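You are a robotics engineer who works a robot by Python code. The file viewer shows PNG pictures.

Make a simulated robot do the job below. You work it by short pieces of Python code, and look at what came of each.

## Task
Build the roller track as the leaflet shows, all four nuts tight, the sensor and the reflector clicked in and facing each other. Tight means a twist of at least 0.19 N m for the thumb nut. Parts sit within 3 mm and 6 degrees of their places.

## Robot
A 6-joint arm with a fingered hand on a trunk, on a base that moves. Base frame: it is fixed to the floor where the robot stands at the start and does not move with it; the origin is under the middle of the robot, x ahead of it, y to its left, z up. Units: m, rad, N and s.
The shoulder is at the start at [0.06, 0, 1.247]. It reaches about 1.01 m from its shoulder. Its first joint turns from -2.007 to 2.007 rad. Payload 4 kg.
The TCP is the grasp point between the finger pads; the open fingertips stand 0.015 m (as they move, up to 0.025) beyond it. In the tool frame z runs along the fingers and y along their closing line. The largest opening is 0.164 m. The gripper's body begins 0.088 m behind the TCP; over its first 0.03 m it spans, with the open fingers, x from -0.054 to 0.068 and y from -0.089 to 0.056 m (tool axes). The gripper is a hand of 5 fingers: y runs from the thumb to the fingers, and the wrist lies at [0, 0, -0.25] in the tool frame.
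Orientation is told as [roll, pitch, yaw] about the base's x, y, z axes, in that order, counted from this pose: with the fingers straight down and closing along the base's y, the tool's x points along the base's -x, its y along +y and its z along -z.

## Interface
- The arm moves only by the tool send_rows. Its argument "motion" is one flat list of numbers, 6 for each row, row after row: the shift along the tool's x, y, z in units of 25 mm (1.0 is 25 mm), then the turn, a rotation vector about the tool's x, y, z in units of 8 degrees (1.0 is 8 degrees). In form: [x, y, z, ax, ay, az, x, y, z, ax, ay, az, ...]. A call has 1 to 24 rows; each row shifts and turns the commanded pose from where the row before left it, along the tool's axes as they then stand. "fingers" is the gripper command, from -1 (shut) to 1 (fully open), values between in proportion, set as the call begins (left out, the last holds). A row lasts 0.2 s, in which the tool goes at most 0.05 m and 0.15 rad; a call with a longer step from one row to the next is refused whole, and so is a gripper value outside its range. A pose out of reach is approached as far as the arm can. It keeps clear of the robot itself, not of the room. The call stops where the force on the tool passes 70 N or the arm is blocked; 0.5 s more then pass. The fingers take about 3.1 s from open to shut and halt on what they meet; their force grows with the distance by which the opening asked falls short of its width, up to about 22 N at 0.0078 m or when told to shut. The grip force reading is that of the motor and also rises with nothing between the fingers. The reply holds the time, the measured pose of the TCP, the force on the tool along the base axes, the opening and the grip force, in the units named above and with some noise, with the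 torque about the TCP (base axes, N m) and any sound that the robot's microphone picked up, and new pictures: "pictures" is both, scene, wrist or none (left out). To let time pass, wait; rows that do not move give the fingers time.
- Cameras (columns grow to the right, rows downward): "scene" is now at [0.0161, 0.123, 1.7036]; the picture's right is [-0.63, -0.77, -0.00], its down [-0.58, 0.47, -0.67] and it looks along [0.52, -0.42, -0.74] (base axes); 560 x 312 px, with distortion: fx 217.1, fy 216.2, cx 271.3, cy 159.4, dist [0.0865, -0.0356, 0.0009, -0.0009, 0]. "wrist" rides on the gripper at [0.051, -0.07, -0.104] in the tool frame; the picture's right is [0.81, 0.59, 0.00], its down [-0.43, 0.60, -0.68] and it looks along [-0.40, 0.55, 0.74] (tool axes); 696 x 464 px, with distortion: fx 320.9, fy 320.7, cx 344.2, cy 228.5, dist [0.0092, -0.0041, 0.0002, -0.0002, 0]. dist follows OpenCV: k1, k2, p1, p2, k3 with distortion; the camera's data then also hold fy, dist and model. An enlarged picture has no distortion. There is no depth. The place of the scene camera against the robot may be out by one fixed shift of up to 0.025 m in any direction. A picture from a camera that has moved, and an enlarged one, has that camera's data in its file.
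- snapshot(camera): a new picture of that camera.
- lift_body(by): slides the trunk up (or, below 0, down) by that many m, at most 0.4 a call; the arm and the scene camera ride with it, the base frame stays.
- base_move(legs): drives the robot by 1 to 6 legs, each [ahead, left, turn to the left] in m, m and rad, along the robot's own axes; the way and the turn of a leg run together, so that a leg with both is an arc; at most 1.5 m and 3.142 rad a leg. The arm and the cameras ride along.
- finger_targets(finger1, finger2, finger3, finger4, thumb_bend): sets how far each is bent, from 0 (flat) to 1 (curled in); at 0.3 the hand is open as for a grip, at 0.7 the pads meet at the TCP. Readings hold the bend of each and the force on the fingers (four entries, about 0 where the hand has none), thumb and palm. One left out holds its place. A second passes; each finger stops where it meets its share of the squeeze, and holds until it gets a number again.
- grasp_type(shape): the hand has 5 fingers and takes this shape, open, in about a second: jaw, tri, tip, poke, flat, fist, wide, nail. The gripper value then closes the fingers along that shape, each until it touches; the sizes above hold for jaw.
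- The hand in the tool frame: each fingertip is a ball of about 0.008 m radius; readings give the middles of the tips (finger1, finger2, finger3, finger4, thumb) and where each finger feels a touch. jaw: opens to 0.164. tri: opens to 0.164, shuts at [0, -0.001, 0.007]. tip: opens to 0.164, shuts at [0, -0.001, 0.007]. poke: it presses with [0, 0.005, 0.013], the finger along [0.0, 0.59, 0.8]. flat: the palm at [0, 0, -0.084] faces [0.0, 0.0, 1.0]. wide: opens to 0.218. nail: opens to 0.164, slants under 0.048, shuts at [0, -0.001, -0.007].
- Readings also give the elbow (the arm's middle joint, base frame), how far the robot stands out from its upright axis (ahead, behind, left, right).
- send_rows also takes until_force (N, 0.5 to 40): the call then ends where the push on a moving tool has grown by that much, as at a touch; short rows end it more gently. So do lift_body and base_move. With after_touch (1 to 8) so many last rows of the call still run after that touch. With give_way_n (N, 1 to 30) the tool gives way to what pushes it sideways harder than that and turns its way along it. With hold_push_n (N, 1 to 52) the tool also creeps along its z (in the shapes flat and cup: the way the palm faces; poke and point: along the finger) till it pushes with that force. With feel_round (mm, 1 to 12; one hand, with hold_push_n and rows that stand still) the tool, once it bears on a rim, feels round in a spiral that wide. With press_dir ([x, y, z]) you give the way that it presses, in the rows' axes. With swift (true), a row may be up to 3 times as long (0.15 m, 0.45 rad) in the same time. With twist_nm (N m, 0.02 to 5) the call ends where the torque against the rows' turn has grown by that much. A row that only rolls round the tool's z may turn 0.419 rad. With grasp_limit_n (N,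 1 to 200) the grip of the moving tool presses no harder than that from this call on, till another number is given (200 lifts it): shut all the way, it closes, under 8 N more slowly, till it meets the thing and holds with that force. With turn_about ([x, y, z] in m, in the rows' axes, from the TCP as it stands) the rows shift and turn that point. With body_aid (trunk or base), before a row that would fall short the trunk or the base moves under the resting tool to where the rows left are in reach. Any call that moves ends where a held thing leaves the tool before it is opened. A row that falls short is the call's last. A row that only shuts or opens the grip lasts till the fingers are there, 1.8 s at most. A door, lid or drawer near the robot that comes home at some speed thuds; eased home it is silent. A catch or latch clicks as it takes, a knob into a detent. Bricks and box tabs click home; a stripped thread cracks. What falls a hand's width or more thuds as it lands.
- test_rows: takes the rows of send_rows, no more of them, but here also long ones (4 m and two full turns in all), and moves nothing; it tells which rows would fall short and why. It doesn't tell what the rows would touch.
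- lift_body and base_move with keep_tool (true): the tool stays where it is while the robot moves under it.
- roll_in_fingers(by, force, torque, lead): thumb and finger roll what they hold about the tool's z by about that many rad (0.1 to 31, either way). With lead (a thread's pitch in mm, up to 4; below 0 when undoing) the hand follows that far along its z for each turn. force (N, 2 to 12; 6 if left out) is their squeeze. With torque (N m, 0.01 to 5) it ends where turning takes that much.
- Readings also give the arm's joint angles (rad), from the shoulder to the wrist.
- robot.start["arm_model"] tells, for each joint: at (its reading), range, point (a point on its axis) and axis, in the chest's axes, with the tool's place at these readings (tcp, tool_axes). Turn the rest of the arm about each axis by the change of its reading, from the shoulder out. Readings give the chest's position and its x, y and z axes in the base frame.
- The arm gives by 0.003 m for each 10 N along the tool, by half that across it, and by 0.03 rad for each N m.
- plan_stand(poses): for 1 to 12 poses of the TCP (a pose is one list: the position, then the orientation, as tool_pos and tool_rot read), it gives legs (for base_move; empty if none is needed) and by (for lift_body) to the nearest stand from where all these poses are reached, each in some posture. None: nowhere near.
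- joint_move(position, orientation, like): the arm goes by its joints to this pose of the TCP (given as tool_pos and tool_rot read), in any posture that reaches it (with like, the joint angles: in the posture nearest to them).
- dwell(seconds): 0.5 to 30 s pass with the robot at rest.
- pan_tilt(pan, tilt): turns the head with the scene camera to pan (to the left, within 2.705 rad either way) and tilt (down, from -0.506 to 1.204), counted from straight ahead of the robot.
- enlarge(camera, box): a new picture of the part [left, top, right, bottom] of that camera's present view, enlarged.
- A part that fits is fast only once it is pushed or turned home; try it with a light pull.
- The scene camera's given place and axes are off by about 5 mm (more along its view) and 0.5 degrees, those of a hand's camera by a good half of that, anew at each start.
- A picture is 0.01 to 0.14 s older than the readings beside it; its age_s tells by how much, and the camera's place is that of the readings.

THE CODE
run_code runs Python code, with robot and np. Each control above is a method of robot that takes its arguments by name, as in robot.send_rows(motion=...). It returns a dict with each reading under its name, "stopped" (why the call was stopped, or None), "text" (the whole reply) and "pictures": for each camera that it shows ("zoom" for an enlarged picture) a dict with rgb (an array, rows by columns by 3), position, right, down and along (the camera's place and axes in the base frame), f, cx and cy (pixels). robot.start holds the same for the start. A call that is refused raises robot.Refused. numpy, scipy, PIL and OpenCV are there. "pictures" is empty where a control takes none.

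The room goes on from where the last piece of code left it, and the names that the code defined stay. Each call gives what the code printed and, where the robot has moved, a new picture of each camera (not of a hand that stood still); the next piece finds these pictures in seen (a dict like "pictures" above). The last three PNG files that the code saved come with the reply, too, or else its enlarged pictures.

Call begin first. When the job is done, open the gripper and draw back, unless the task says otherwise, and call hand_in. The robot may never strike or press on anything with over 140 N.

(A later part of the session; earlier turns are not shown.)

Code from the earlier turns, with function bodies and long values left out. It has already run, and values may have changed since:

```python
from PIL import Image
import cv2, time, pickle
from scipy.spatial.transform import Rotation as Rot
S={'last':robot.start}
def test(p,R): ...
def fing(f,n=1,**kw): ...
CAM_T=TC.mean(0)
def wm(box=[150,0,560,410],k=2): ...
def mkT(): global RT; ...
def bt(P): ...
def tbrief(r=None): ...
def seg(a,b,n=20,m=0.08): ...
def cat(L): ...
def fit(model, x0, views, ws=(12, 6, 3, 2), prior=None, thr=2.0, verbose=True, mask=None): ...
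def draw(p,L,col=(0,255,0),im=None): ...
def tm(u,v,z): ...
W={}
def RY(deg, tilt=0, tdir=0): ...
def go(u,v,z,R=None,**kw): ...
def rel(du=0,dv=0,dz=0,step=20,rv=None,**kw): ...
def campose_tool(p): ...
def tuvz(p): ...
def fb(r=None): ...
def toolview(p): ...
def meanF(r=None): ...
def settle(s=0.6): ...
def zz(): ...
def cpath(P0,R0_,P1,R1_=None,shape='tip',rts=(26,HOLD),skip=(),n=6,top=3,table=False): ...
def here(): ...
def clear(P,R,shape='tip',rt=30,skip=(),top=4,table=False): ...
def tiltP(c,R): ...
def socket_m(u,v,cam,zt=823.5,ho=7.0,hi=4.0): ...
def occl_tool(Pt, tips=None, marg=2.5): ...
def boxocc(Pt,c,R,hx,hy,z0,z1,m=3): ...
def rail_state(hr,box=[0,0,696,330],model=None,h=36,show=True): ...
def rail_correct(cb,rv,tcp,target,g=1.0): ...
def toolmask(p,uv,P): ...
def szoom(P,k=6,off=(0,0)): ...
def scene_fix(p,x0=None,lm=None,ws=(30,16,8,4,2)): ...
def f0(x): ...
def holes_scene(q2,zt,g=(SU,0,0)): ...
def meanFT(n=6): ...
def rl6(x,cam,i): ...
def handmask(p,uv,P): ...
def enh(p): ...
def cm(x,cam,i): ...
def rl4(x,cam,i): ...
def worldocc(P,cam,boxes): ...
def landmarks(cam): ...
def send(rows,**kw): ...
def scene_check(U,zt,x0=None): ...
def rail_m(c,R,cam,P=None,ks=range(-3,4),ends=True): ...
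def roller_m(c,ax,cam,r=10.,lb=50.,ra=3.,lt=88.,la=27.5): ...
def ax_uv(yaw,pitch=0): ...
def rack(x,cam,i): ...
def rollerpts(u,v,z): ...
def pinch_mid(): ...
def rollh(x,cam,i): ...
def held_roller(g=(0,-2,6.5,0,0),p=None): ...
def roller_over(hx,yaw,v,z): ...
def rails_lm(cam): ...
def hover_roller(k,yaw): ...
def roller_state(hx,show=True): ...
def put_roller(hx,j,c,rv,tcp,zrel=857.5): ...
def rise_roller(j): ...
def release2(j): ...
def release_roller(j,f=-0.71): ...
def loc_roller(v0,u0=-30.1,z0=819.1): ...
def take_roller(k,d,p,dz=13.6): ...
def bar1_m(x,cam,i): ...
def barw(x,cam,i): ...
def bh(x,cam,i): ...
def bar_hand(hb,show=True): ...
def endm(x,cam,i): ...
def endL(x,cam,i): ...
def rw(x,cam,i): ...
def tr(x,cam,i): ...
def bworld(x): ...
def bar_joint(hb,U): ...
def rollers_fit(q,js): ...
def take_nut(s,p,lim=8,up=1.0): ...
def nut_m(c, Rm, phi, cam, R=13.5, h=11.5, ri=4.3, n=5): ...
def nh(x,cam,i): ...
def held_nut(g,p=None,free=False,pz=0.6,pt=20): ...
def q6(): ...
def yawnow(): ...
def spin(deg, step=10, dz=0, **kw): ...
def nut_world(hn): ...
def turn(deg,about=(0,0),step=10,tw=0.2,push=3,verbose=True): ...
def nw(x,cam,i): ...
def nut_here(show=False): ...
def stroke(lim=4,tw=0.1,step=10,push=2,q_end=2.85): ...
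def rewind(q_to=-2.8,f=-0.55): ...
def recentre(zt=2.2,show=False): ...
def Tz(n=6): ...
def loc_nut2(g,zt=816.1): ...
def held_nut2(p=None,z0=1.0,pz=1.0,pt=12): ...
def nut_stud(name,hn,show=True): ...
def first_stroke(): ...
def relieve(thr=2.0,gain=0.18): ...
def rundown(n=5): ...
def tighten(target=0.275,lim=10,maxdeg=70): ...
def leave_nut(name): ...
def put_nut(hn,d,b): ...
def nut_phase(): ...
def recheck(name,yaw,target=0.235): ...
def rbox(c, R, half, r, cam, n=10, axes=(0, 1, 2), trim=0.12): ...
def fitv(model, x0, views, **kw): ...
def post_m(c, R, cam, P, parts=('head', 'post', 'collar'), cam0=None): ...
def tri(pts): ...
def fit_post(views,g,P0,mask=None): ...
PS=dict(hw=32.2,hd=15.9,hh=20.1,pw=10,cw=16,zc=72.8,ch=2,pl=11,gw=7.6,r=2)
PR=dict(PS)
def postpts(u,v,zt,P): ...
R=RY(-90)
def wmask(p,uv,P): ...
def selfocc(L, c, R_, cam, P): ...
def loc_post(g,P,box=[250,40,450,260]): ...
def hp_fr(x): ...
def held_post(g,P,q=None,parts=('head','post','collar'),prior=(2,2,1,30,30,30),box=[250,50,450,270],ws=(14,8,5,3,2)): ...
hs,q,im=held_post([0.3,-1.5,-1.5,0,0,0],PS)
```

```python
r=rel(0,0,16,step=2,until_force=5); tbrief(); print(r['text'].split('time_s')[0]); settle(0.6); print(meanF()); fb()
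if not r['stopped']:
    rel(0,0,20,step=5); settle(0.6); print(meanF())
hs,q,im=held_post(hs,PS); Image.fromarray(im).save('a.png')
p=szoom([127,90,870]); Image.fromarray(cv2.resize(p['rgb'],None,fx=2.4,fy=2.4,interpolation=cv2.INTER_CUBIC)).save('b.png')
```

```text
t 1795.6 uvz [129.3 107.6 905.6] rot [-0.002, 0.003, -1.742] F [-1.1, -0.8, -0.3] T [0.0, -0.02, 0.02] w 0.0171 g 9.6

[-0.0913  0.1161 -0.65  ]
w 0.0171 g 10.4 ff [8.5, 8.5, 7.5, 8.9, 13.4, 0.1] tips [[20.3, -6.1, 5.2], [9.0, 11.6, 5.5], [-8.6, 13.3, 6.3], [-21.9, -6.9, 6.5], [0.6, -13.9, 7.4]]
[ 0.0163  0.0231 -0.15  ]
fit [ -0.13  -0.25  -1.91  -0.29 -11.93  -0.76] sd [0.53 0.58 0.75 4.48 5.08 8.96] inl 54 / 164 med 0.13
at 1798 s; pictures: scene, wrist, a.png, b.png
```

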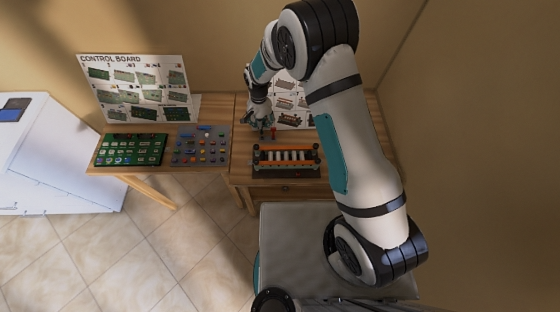

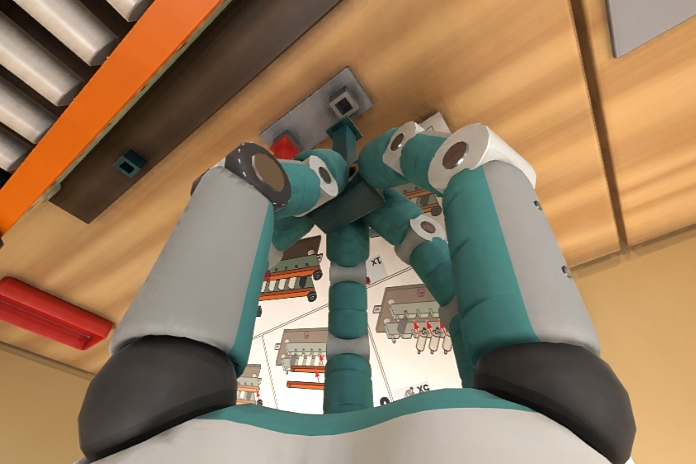

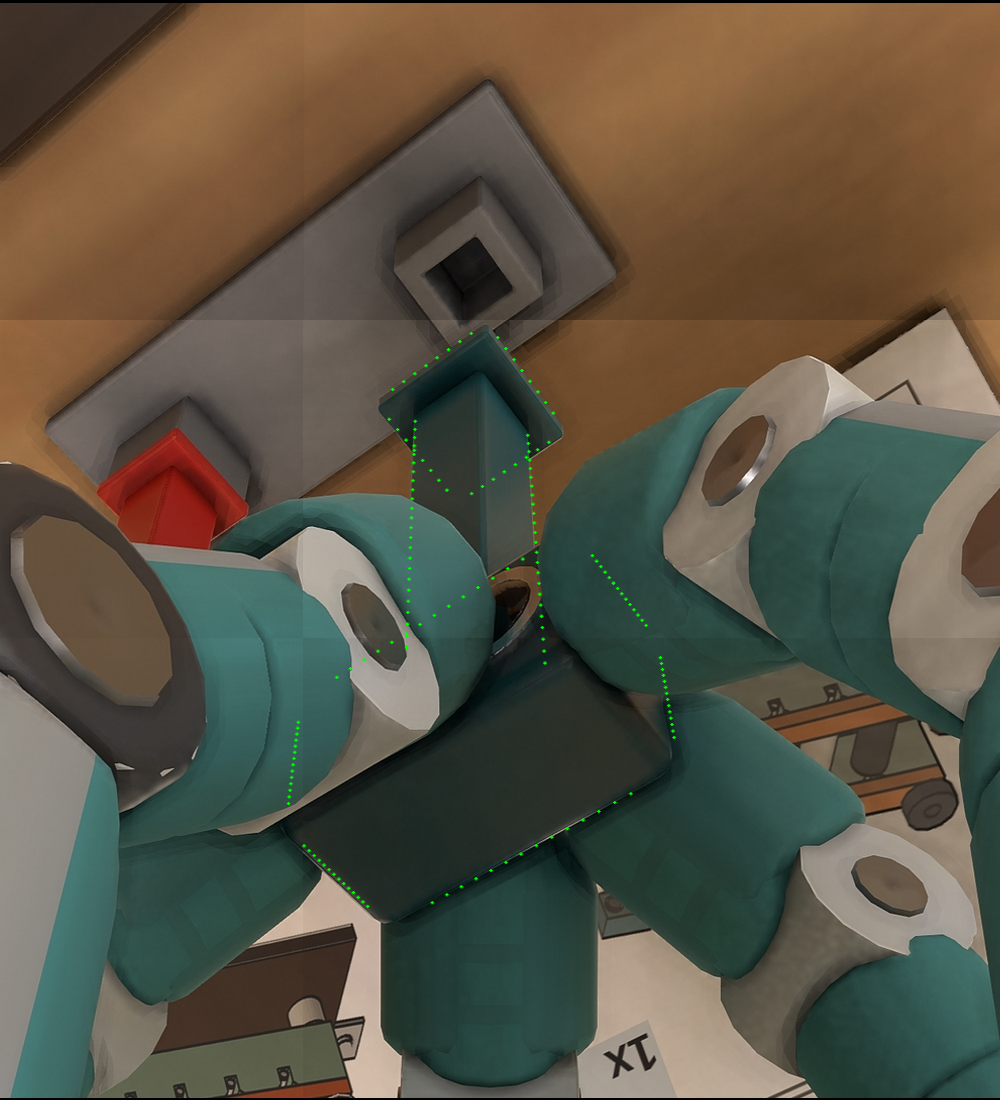

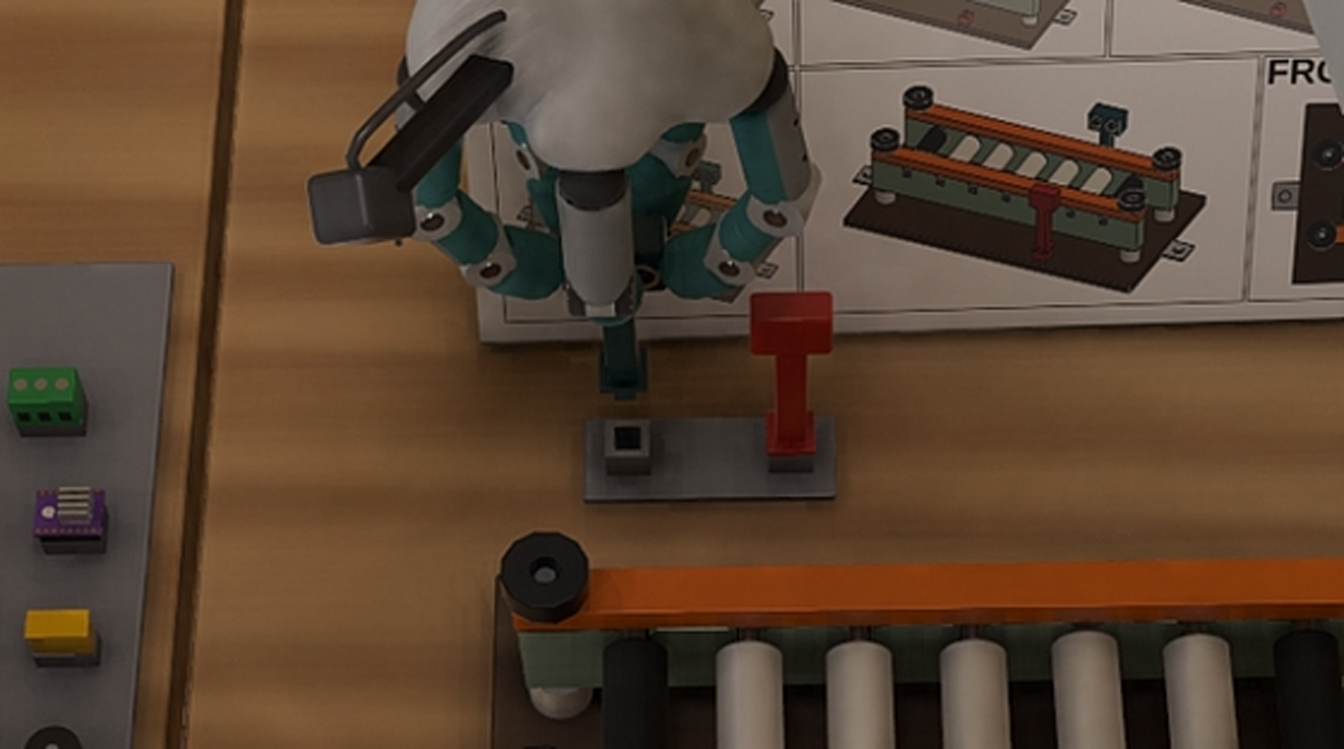

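```python
del W['sensor']
print(cpath(here(),R,(82,100,932),shape='jaw',rts=(22,)),cpath((82,100,932),R,(75,-51,932),shape='jaw',rts=(22,)))
go(82,100,934,R,step=0.012,until_force=4); go(75,-45,934,R,step=0.018,until_force=4); go(67.3,-51.3,934,R,step=0.008,until_force=4); tbrief()
SOCK={'T':(67.25,-51.3),'R':(-67.3,-51.3)}
def post_state(hs,P,sock,show=True,lms=None):
    settle(0.8); hs,q,im=held_post(hs,P,prior=(1,1,0.5,15,15,15),ws=(10,6,3,2))
    t,Rq=campose_tool(q); c,Rh=hp_fr(hs); Rw=RT.T@Rq@Rh; top=bt(t+Rq@c)*1000; up=Rw[:,2]; tip=top-up*(P['zc']+P['ch']+P['pl'])
    u,v=SOCK[sock]
    m=lambda x,cam,i: socket_m(x[0],x[1],cam,x[2],7.05,4.0)
    def mk(p,uv,Pp):
        Pt=(Pp-t)@Rq*1000; return ~occl_tool(Pt)&~boxocc(Pt,c*1000,Rh,8,8,-P['zc']-2,-P['zc'],m=0.6)&~boxocc(Pt,c*1000,Rh,5,5,-P['zc'],-20,m=0.6)&~worldocc(Pp,p['position'],S['boxes'])
    xs=fit(m,[u,v,824],[q],ws=(14,8,5,3,2),prior=(3,3,0.4),mask=mk,thr=0.8)
    yaw=np.arctan2(Rw[1,0],Rw[0,0]); yaw=(yaw+np.pi/2)%np.pi-np.pi/2
    print(' tip',np.round(tip,2),'socket',np.round(xs,2),'err',np.round(xs[:2]-tip[:2],2),'up',np.round(up[:2]*1000,1),'yaw',round(yaw*1000,1),'tcp',np.round(bt(t)*1000,1))
    if show: Image.fromarray(draw(q,m(xs,q['position'],0),(255,255,0),im)).save('a.png')
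    rv=np.r_[np.cross(up,[0,0,1.])[:2],-yaw]
    return hs,tip,xs,rv,bt(t)*1000
hs,tip,xs,rv,tcp=post_state(hs,PS,'T')
```

```text
[(25.2, 'reflector', 'f4.2'), (35.3, 'nutBL', 'f5.2'), (44.1, 'studBL', 'f5.2')] [(31.7, 'reflector', 'f3.2'), (35.3, 'nutBL', 'f5.2'), (42.8, 'bar1', 'f5.2')]
t 1807.7 uvz [ 68.  -50.3 933.9] rot [-0.002, -0.003, -1.742] F [-0.7, -0.6, 0.0] T [0.0, 0.02, 0.02] w 0.0172 g 9.6
fit [-0.68 -0.41 -1.99 -0.94 -3.98  0.17] sd [0.31 0.33 0.42 2.88 3.36 8.6 ] inl 44 / 164 med 0.36
fit [ 67.08 -50.58 824.01] sd [0.15 0.12 0.39] inl 29 / 48 med 0.17
 tip [ 66.94 -50.41 851.29] socket [ 67.08 -50.58 824.01] err [ 0.15 -0.17] up [2.1 9.1] yaw 0.7 tcp [ 67.5 -49.  935.1]
at 1809 s; pictures: scene, wrist, a.png
```

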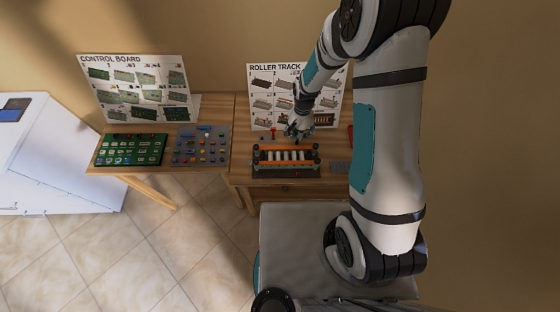

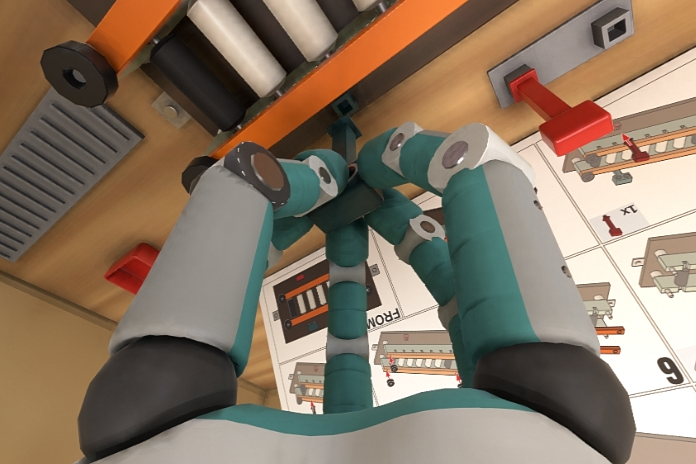

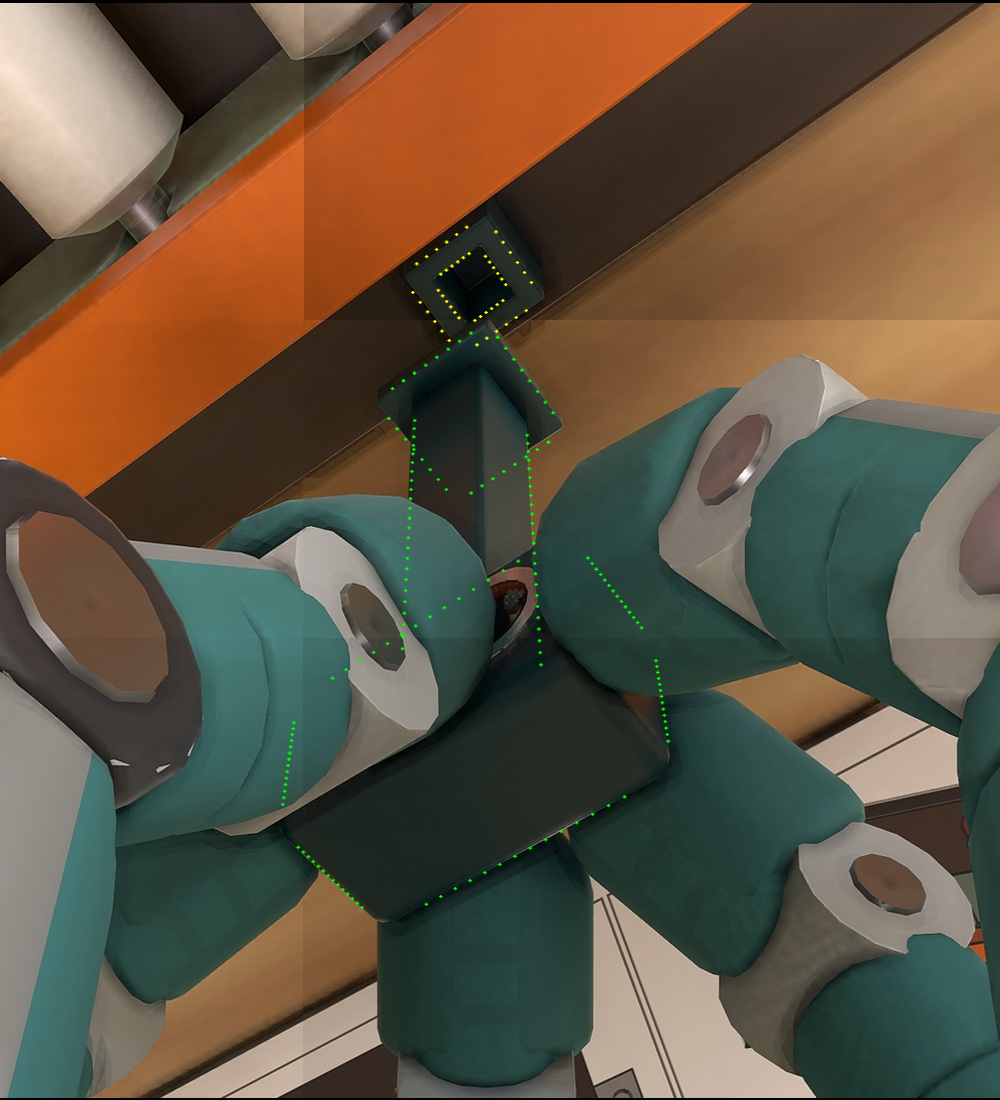

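```python
F0=meanF(); z_off=tcp[2]-tip[2]
rel(0.15,-0.17,-(tip[2]-827.5),step=5,until_force=3); tbrief()
hs,tip,xs,rv,tcp=post_state(hs,PS,'T')
```

```text
t 1810.0 uvz [ 65.9 -50.7 909.6] rot [-0.002, -0.003, -1.742] F [-0.5, 0.3, -0.3] T [-0.01, 0.03, -0.04] w 0.0175 g 9.9
fit [-0.64 -0.35 -1.93  2.08 -9.33 -0.81] sd [0.29 0.31 0.4  2.71 2.9  7.69] inl 58 / 164 med 0.22
fit [ 67.25 -51.22 824.  ] sd [3.   0.16 0.4 ] inl 4 / 48 med 0.06
 tip [ 65.63 -52.61 825.91] socket [ 67.25 -51.22 824.  ] err [1.62 1.39] up [ 2.7 14.7] yaw 1.1 tcp [ 66.2 -50.7 909.8]
at 1811 s; pictures: scene, wrist, a.png
```

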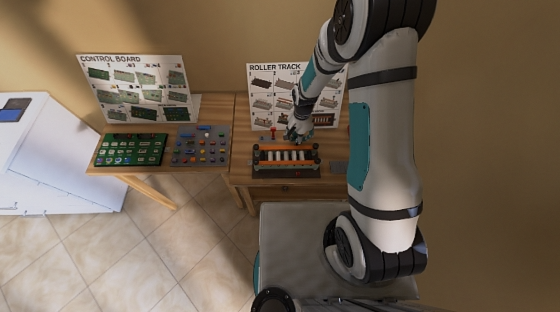

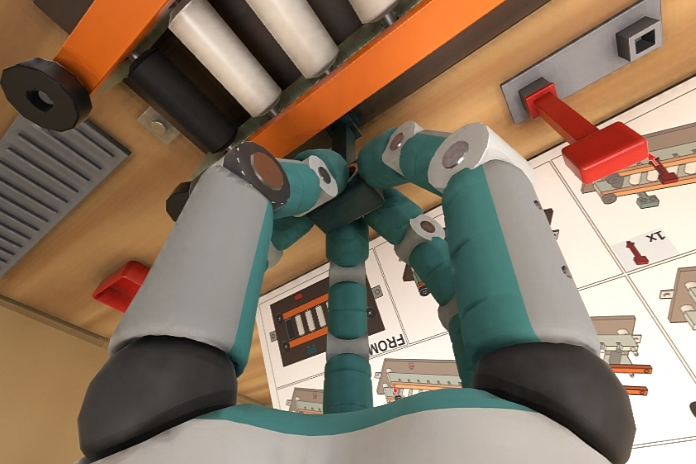

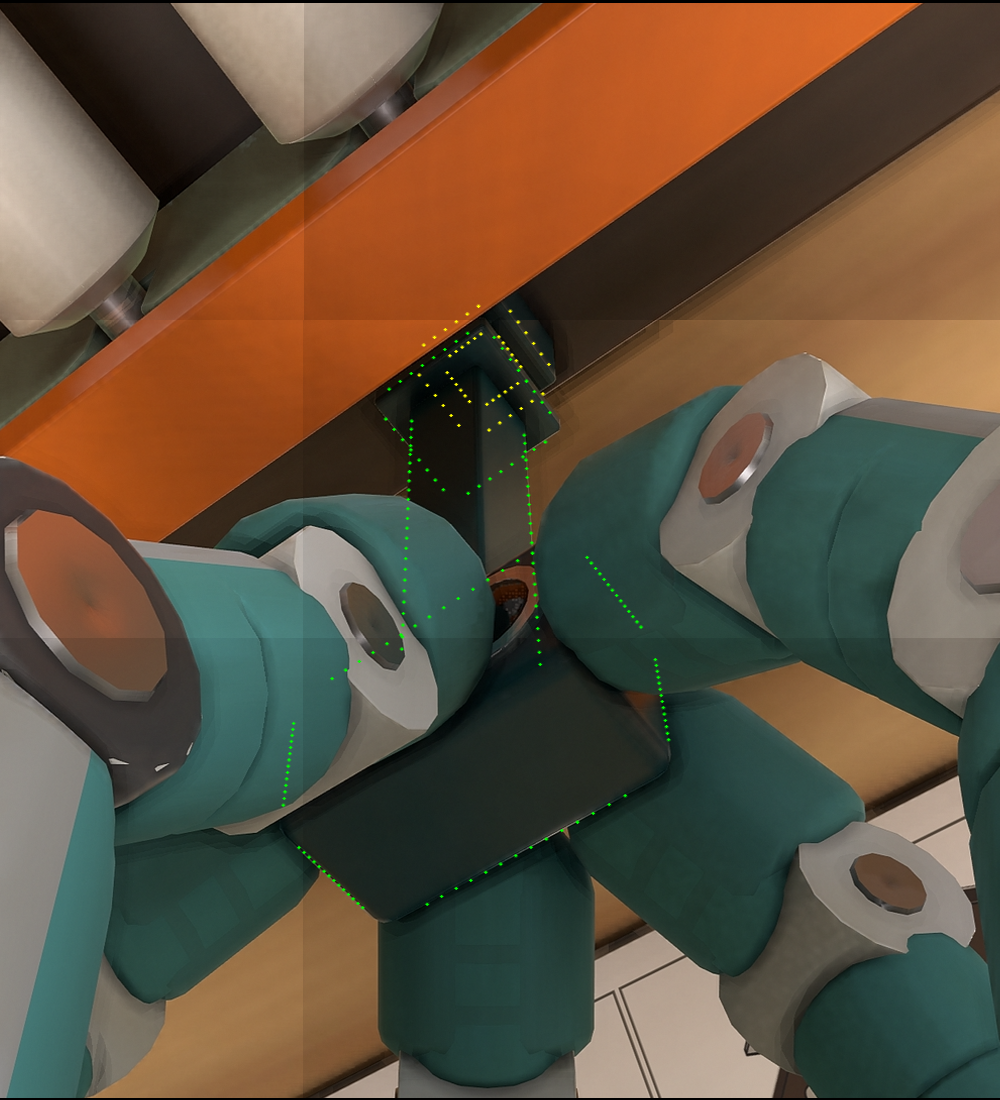

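```python
def near_state(hs,P,sock,show=True):
    settle(0.8); q=wm([250,30,480,270],5); hs,q,im=held_post(hs,P,q=q,prior=(1,1,0.5,15,15,15),ws=(10,6,3,2))
    t,Rq=campose_tool(q); c,Rh=hp_fr(hs); Rw=RT.T@Rq@Rh; top=bt(t+Rq@c)*1000; up=Rw[:,2]; tip=top-up*(P['zc']+P['ch']+P['pl'])
    u,v=SOCK[sock]; sg=np.sign(u)
    def m(x,cam,i):
        du,dv,dz=x; f=lambda a,b,z: tm(a+du,b+dv,z+dz)
        L=[seg(f(sg*80.1,v-15,811.1),f(sg*80.1,v+75,811.1),40,0.0)]
        C=[(u+s*7.05,v+w*7.05) for s,w in[(1,1),(1,-1),(-1,-1),(-1,1)]]
        L+=[seg(f(*C[k],824),f(*C[(k+1)%4],824),14,0.1) for k in range(4)]
        l=bt(cam)*1000
        if l[1]>v+7: L.append(seg(f(u-7.05,v+7.05,811.1),f(u+7.05,v+7.05,811.1),14,0.1))
        if l[0]<u-7: L.append(seg(f(u-7.05,v-7.05,811.1),f(u-7.05,v+7.05,811.1),14,0.1))
        L.append(seg(f(u+7.05,v+7.05,811.1),f(u+7.05,v+7.05,824),10,0.1))
        return L
    def mk(p,uv,Pp):
        Pt=(Pp-t)@Rq*1000; return ~occl_tool(Pt)&~boxocc(Pt,c*1000,Rh,8,8,-P['zc']-2,-P['zc'],m=0.5)&~boxocc(Pt,c*1000,Rh,5,5,-P['zc'],-20,m=0.5)&~worldocc(Pp,p['position'],[((28,-140,825),(44.5,140,874.8)),((-44.5,-140,825),(-28,140,874.8))])
    x=fit(m,[0,0,0],[q],ws=(10,6,4,2),prior=(2,2,0.4),mask=mk,thr=0.8)
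    xs=np.array([u+x[0],v+x[1],824+x[2]])
    yaw=np.arctan2(Rw[1,0],Rw[0,0]); yaw=(yaw+np.pi/2)%np.pi-np.pi/2
    print(' tip',np.round(tip,2),'socket',np.round(xs,2),'err',np.round(xs[:2]-tip[:2],2),'up',np.round(up[:2]*1000,1),'yaw',round(yaw*1000,1),'tcp',np.round(bt(t)*1000,1))
    if show:
        im=draw(q,m(x,q['position'],0),(255,255,0),im); im=(255*(im/255.)**0.65).astype(np.uint8); Image.fromarray(im[:900]).save('a.png')
    return hs,tip,xs
hs,tip,xs=near_state(hs,PS,'T')
```

```text
fit [-0.66 -0.31 -1.88  2.49 -9.09 -1.67] sd [0.29 0.31 0.4  2.7  2.9  8.17] inl 58 / 164 med 0.19
fit [-0.37 -0.29 -0.  ] sd [0.17 0.11 0.4 ] inl 58 / 134 med 0.2
 tip [ 65.63 -52.63 825.87] socket [ 66.88 -51.59 824.  ] err [1.26 1.05] up [ 3.1 14.6] yaw 2.0 tcp [ 66.2 -50.7 909.8]
at 1812 s; pictures: scene, wrist, a.png
```

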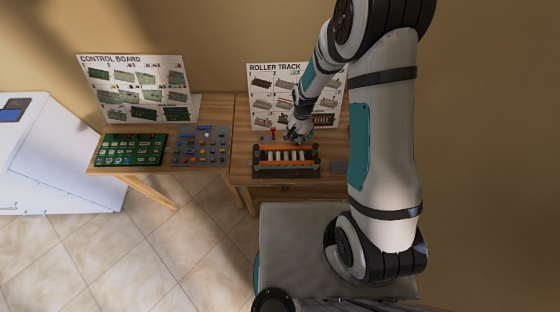

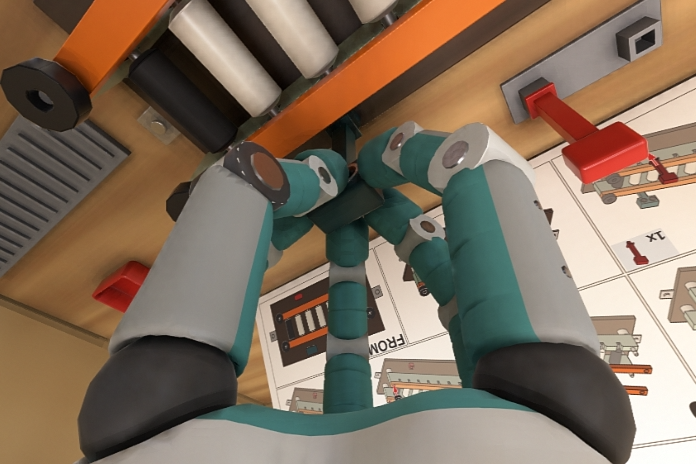

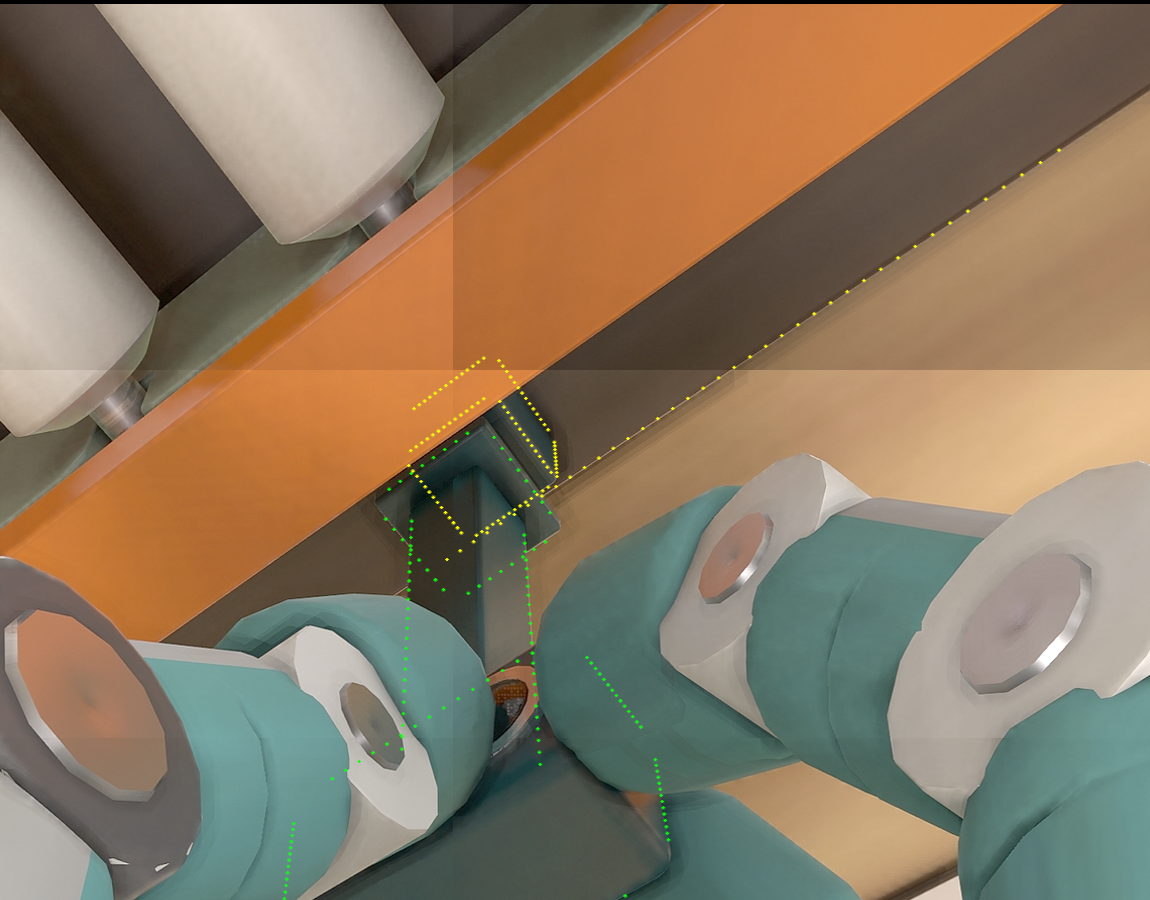

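```python
rel(1.0,0.1,0.4,rv=(0.011,-0.001,0),step=1)
hs,tip,xs=near_state(hs,PS,'T')
for k in range(2):
    d=xs[:2]-tip[:2]
    if np.abs(d).max()<0.45: break
    rel(d[0]*0.8,d[1]*0.8,max(0,826-tip[2]),step=1); hs,tip,xs=near_state(hs,PS,'T')
```

```text
fit [-0.69 -0.28 -1.84  2.94 -9.01 -1.72] sd [0.29 0.31 0.4  2.7  2.97 8.12] inl 55 / 164 med 0.2
fit [ 0.07 -1.05  0.01] sd [0.17 0.12 0.39] inl 46 / 134 med 0.28
 tip [ 67.29 -49.47 827.37] socket [ 67.32 -52.35 824.01] err [ 0.03 -2.88] up [ 5.8 -2.8] yaw 3.0 tcp [ 68.1 -49.  911.3]
fit [-0.72 -0.25 -1.8   3.22 -8.71 -2.05] sd [0.29 0.31 0.4  2.65 2.94 8.18] inl 55 / 164 med 0.2
fit [-0.03 -0.17 -0.  ] sd [0.17 0.11 0.4 ] inl 53 / 134 med 0.21
 tip [ 66.78 -52.11 826.57] socket [ 67.22 -51.47 824.  ] err [0.44 0.64] up [ 6.  -4.2] yaw 4.8 tcp [ 67.5 -51.7 910.6]
fit [-0.74 -0.22 -1.76  3.37 -8.48 -2.23] sd [0.29 0.31 0.4  2.66 2.95 8.18] inl 55 / 164 med 0.2
fit [-0.03 -0.17  0.  ] sd [0.17 0.12 0.4 ] inl 52 / 134 med 0.23
 tip [ 66.81 -52.12 826.54] socket [ 67.22 -51.47 824.  ] err [0.41 0.65] up [ 6.1 -4.4] yaw 5.0 tcp [ 67.6 -51.7 910.6]
at 1816 s; pictures: scene, wrist, a.png
```

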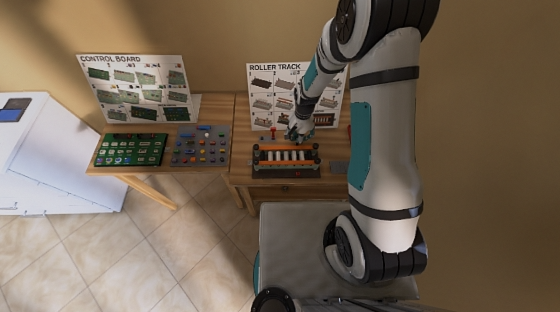

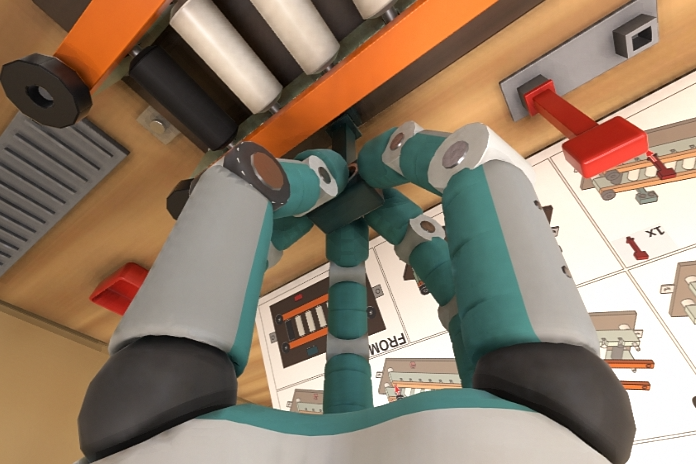

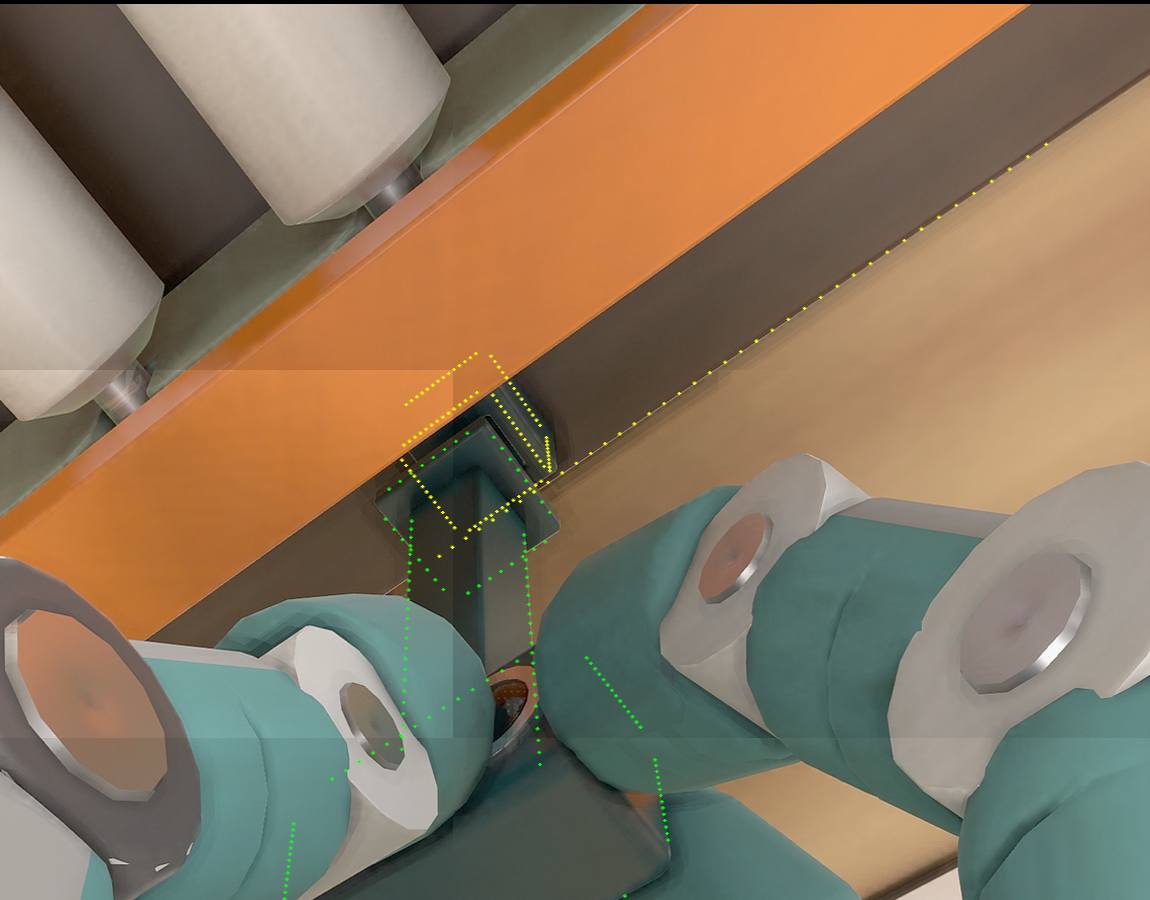

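```python
rel(0.3,0.5,-1.0,step=1)
r=rel(0,0,-9,step=1.0,until_force=2.5); tbrief(); print(r['text'].split('time_s')[0]); print(meanFT(2)); fb()
hs,tip,xs=near_state(hs,PS,'T')
```

```text
t 1818.8 uvz [ 68.3 -52.1 901.3] rot [-0.003, 0.011, -1.743] F [-0.3, 0.0, 0.5] T [0.04, -0.03, 0.0] w 0.0176 g 10.1

(array([ 0.0559, -0.1171, -0.005 ]), array([-0.0079, -0.042 , -0.005 ]))
w 0.0173 g 10.1 ff [8.2, 8.4, 5.8, 9.4, 14.5, 0.1] tips [[19.1, -6.8, 6.1], [9.8, 12.4, 6.6], [-9.0, 11.7, 6.2], [-23.7, -6.6, 6.1], [0.6, -13.9, 7.4]]
fit [ -0.66  -0.3   -1.64  -5.96 -11.85  -0.23] sd [0.29 0.32 0.41 2.85 2.79 9.86] inl 50 / 164 med 0.21
fit [-0.69 -0.28 -0.01] sd [0.17 0.11 0.4 ] inl 46 / 134 med 0.32
 tip [ 67.43 -53.05 816.51] socket [ 66.56 -51.58 823.99] err [-0.87  1.47] up [-2.5 -0.2] yaw 1.9 tcp [ 67.5 -52.4 900.7]
at 1821 s; pictures: scene, wrist, a.png
```

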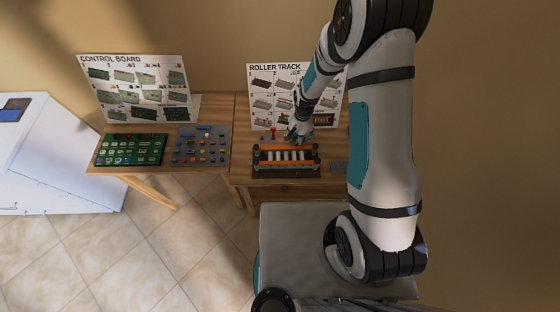

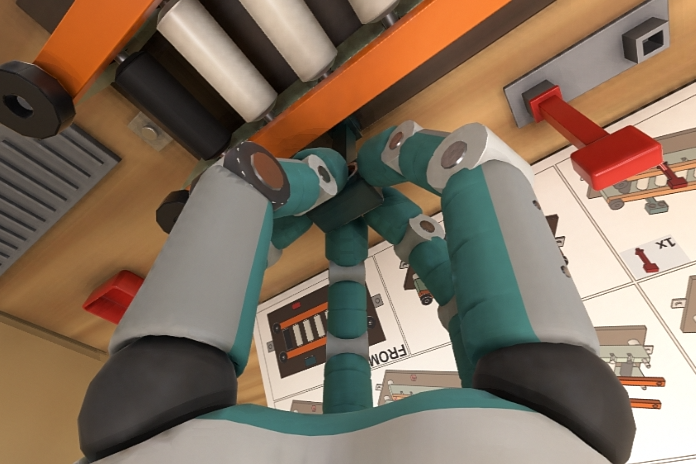

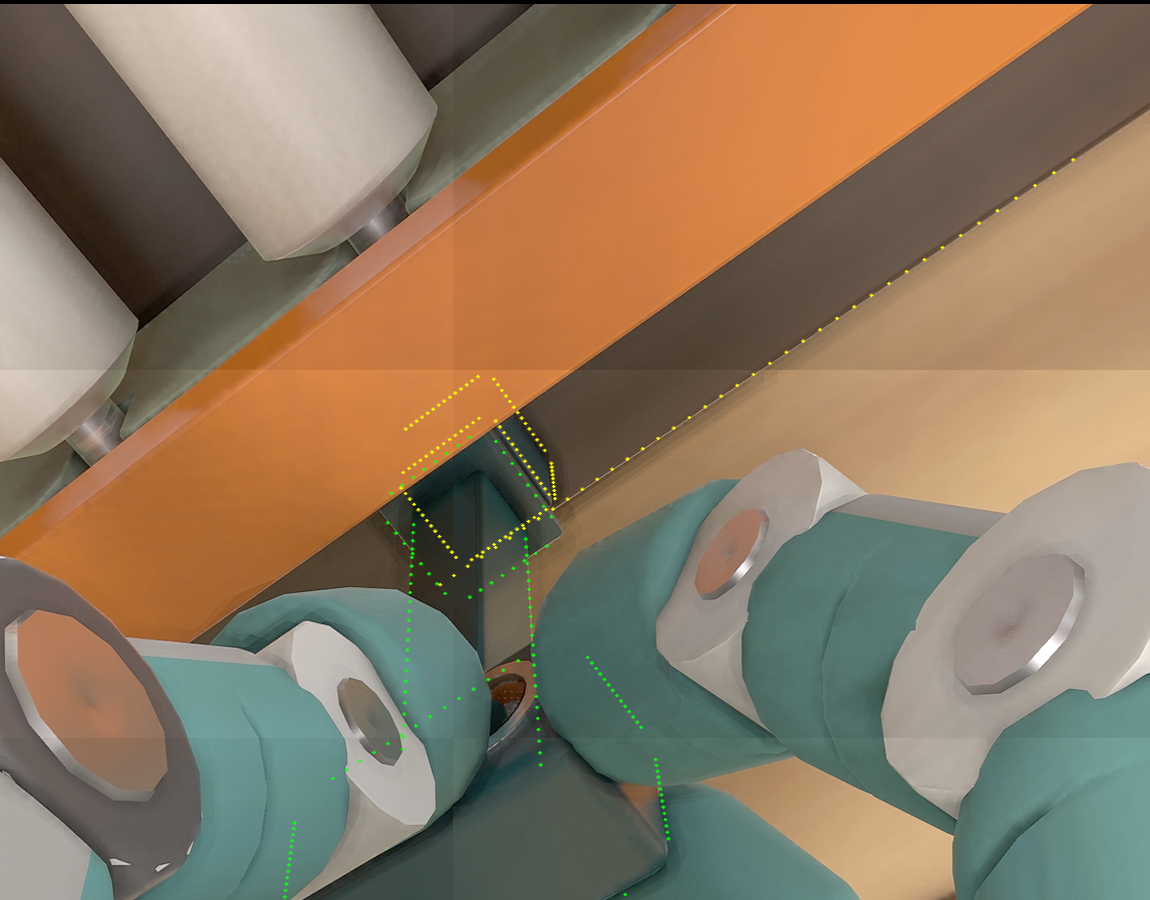

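```python
fing(-1,grasp_limit_n=15); send([[0]*6]*2); fb(); print(meanF())
def extra(r): return [l for l in r['text'].split('\n') if l.split(':')[0] not in ('time_s','tool_pos','tool_rot','ft_force','mean force','wrist_torque','width','grip_force','shape','bend','finger forces','fingertips','touch','joint angles','elbow','trunk travel left (down, up)','robot x, y, heading','stands out','chest position','chest axes','head pan, tilt') and not l.startswith('joints allow') and l.strip()]
def press(n=12,fmax=18,step=0.8):
    for k in range(n):
        r=rel(0,0,-step,step=step); e=extra(r); r=settle(0.5); e+=extra(r); F=meanF(); print(round(zz(),1),np.round(F,1),r['wrist_torque'],e)
        if any('click' in l for l in e): return True
        if F[2]>fmax: return False
    return False
clicked=press()
```

```text
w 0.017 g 14.8 ff [13.0, 12.4, 9.4, 13.0, 20.1, 0.0] tips [[19.1, -6.8, 6.1], [7.7, 11.4, 5.7], [-9.0, 11.7, 6.2], [-21.7, -8.4, 5.5], [-0.1, -14.3, 6.6]]
[ 0.1464  0.2082 -0.4   ]
898.5 [-0.5 -0.1 -0.1] [0.05, 0.0, -0.02] []
900.0 [ 0.2 -0.1 -0.5] [-0.02, 0.01, -0.02] []
898.5 [-0.3 -0.2  0.1] [0.02, -0.01, 0.0] []
898.4 [-0.1 -0.4 -0.2] [0.0, -0.01, -0.01] []
897.2 [-0.1 -0.1 -0.5] [-0.03, 0.0, -0.02] []
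895.1 [ 0.2 -0.1 -0. ] [-0.01, -0.03, 0.03] []
896.4 [-0.   0.5 -0.1] [0.04, 0.01, -0.01] []
  >> heard: snap
895.3 [0.6 1.5 2.4] [-0.03, -0.01, -0.01] ['heard: snap']
895.2 [-0.1  1.1  5.5] [0.02, 0.01, -0.04] []
895.1 [-0.9  1.6  8.2] [0.02, 0.02, -0.04] []
895.0 [-1.2  1.  10.7] [-0.05, 0.04, 0.0] []
894.9 [-1.4  1.1 10.4] [-0.01, 0.07, -0.03] []
at 1837 s; pictures: scene, wrist
```

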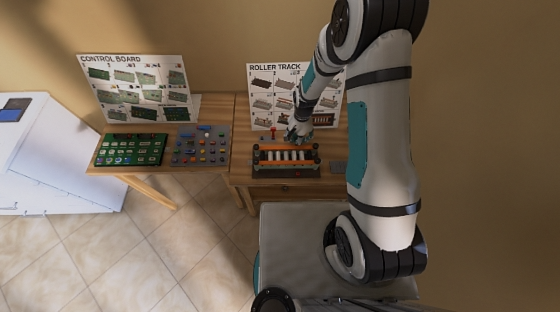

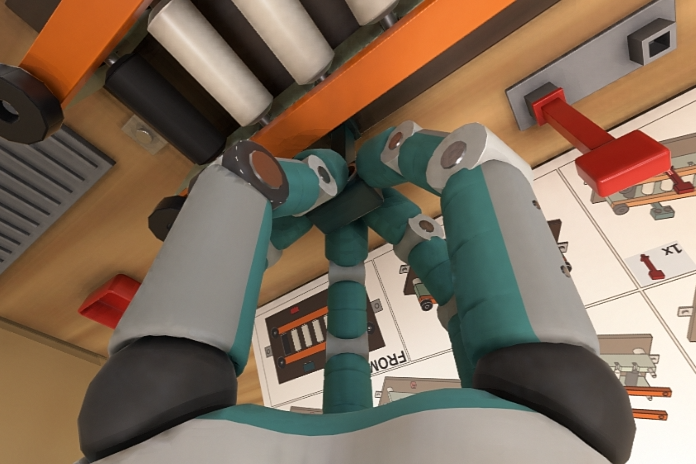

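```python
def pulltest(fmax=3.0,n=12):
    for k in range(n):
        r=rel(0,0,0.7,step=0.7); e=extra(r); r=settle(0.5); e+=extra(r); F=meanF(); print(round(zz(),1),np.round(F,1),e)
        if F[2]<-fmax: return True
    return False
print(pulltest(2.5))
```

```text
894.9 [-1.1  0.5 10.6] []
895.0 [-1.2  0.4  8.6] []
895.1 [0.7 3.2 5.4] []
895.1 [1.8 1.2 5.1] []
895.1 [-0.1  0.6  5.3] []
895.3 [-0.   1.7  2.8] []
895.4 [0.3 0.9 0.1] []
895.5 [ 0.1  3.2 -0.3] []
895.6 [ 2.5  1.6 -2.8] []
True
at 1849 s; pictures: scene, wrist
```

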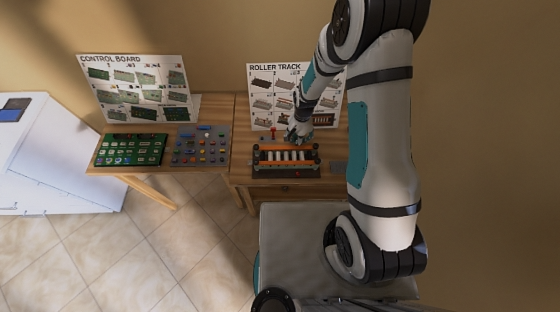

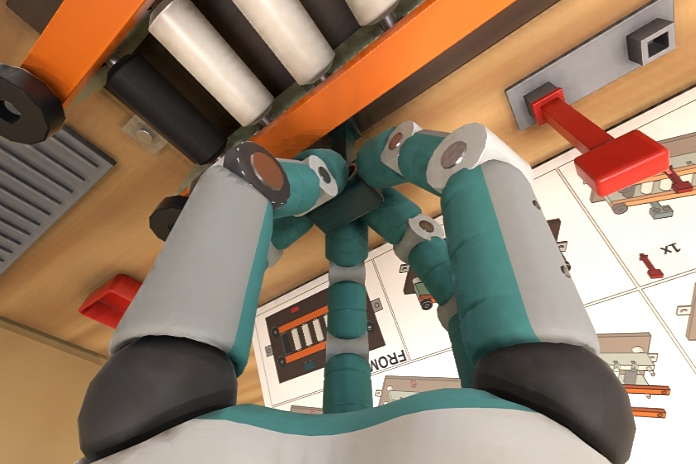

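```python
r=rel(0,0,-1.0,step=0.7); print(extra(r)); settle(0.5); print(meanF())
r=fing(-0.48); print(extra(r)); fb(); settle(0.5); print(meanF())
r=rel(0,0,26,step=4,until_force=3); print(extra(r)); settle(0.6)
x,q,im=loc_post((67.25,-51.3,897.5),PS); Image.fromarray(im).save('a.png')
W['sensor']=postpts(67.25,-51.3,898,PS)
```

```text
[]
[ 0.721   3.6682 -0.4   ]
[]
w 0.0452 g 0.0 ff [0.0, 0.0, 0.0, 0.0, 0.1, 0.0] tips [[29.5, -10.8, 6.7], [18.3, 24.1, 6.0], [-17.4, 24.0, 6.8], [-32.2, -9.6, 7.4], [0.9, -29.2, 5.6]]
[-0.0972  0.0338 -0.26  ]
[]
fit [ 68.14 -51.23 898.19   4.22] sd [0.16 0.14 0.31 7.96] inl 75 / 164 med 0.3
 tcp [ 68.14 -50.39 922.4 ]
at 1855 s; pictures: scene, wrist, a.png
```

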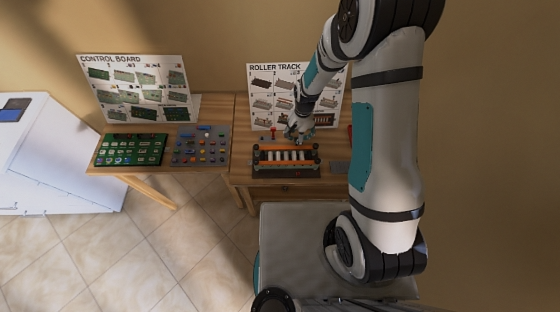

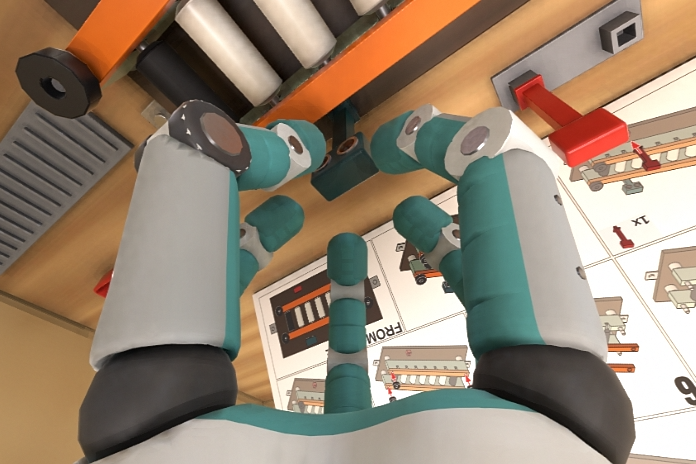

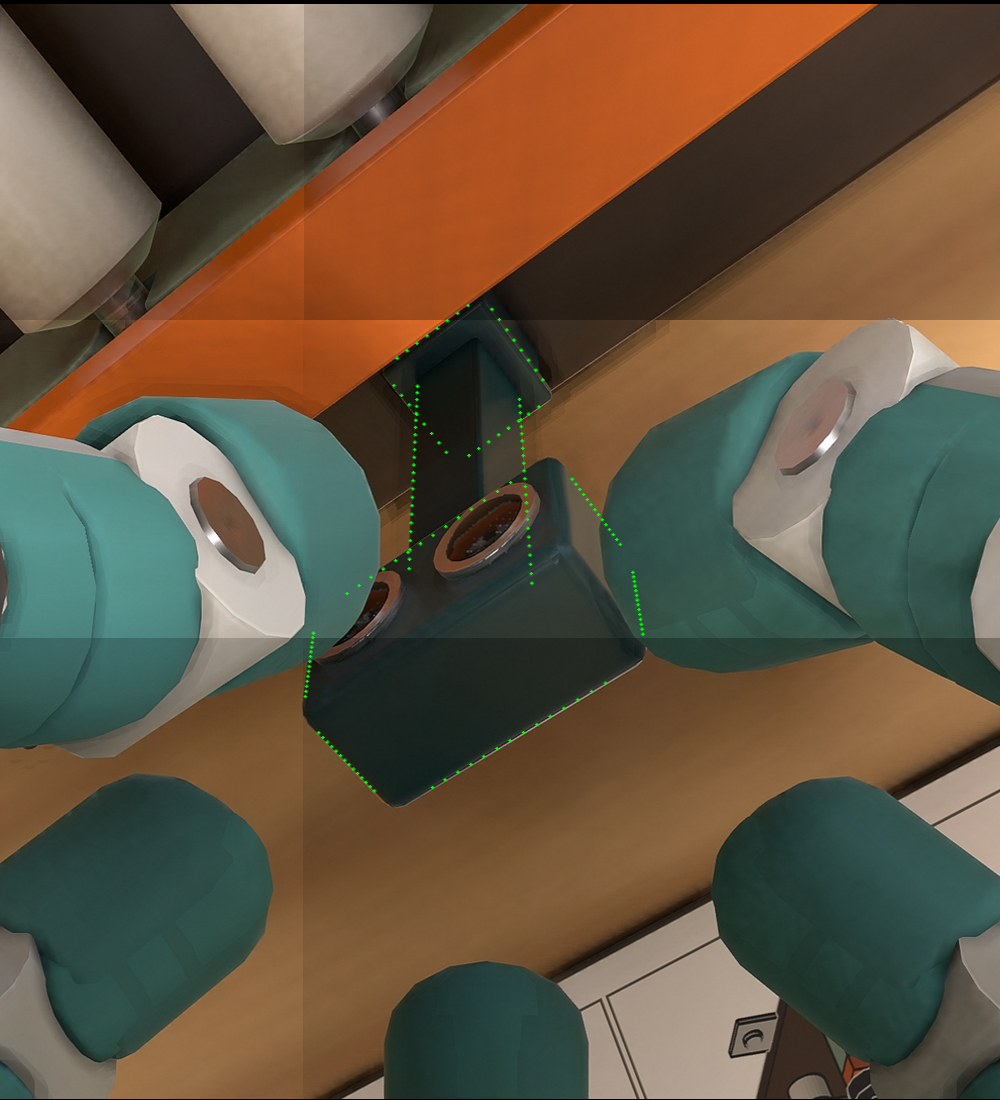

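```python
go(68,-50,940,R,step=0.012); fing(-0.53); go(128.9,52.1,940,R,step=0.02); go(128.9,52.1,915,R,step=0.008); settle(0.8); fb()
print(clear(np.array([129,52.1,891.]),R,'jaw',27,skip=('reflector',),top=2), clear(np.array([-66,-51.3,896.]),R,'jaw',27,top=2))
print(test(tm(-66,-51.3,935),R)[:60]); print(test(tm(-66,-51.3,894),R)[:60])
x,q,im=loc_post((127.4,52.1,892),PR); Image.fromarray(im).save('a.png')
```

```text
w 0.0394 g 0.1 ff [0.1, 0.0, 0.0, 0.1, 0.0, 0.0] tips [[24.9, -8.4, 7.7], [15.9, 22.4, 6.7], [-15.2, 21.8, 7.5], [-24.8, -7.5, 7.0], [-0.3, -27.0, 5.2]]
[(45.4, 'bar1', 'f5.1'), (48.7, 'sensor', 'f4.0')] [(6.0, 'bar2', 'f3.2'), (17.5, 'railF', 'f2.2')]
every row is in reach
fingertips at the last pose, as now be
every row is in reach
fingertips at the last pose, as now be
fit [127.45  51.88 891.66   2.68] sd [0.16 0.15 0.35 9.84] inl 71 / 164 med 0.38
 tcp [127.85  51.52 915.65]
at 1860 s; pictures: scene, wrist, a.png
```

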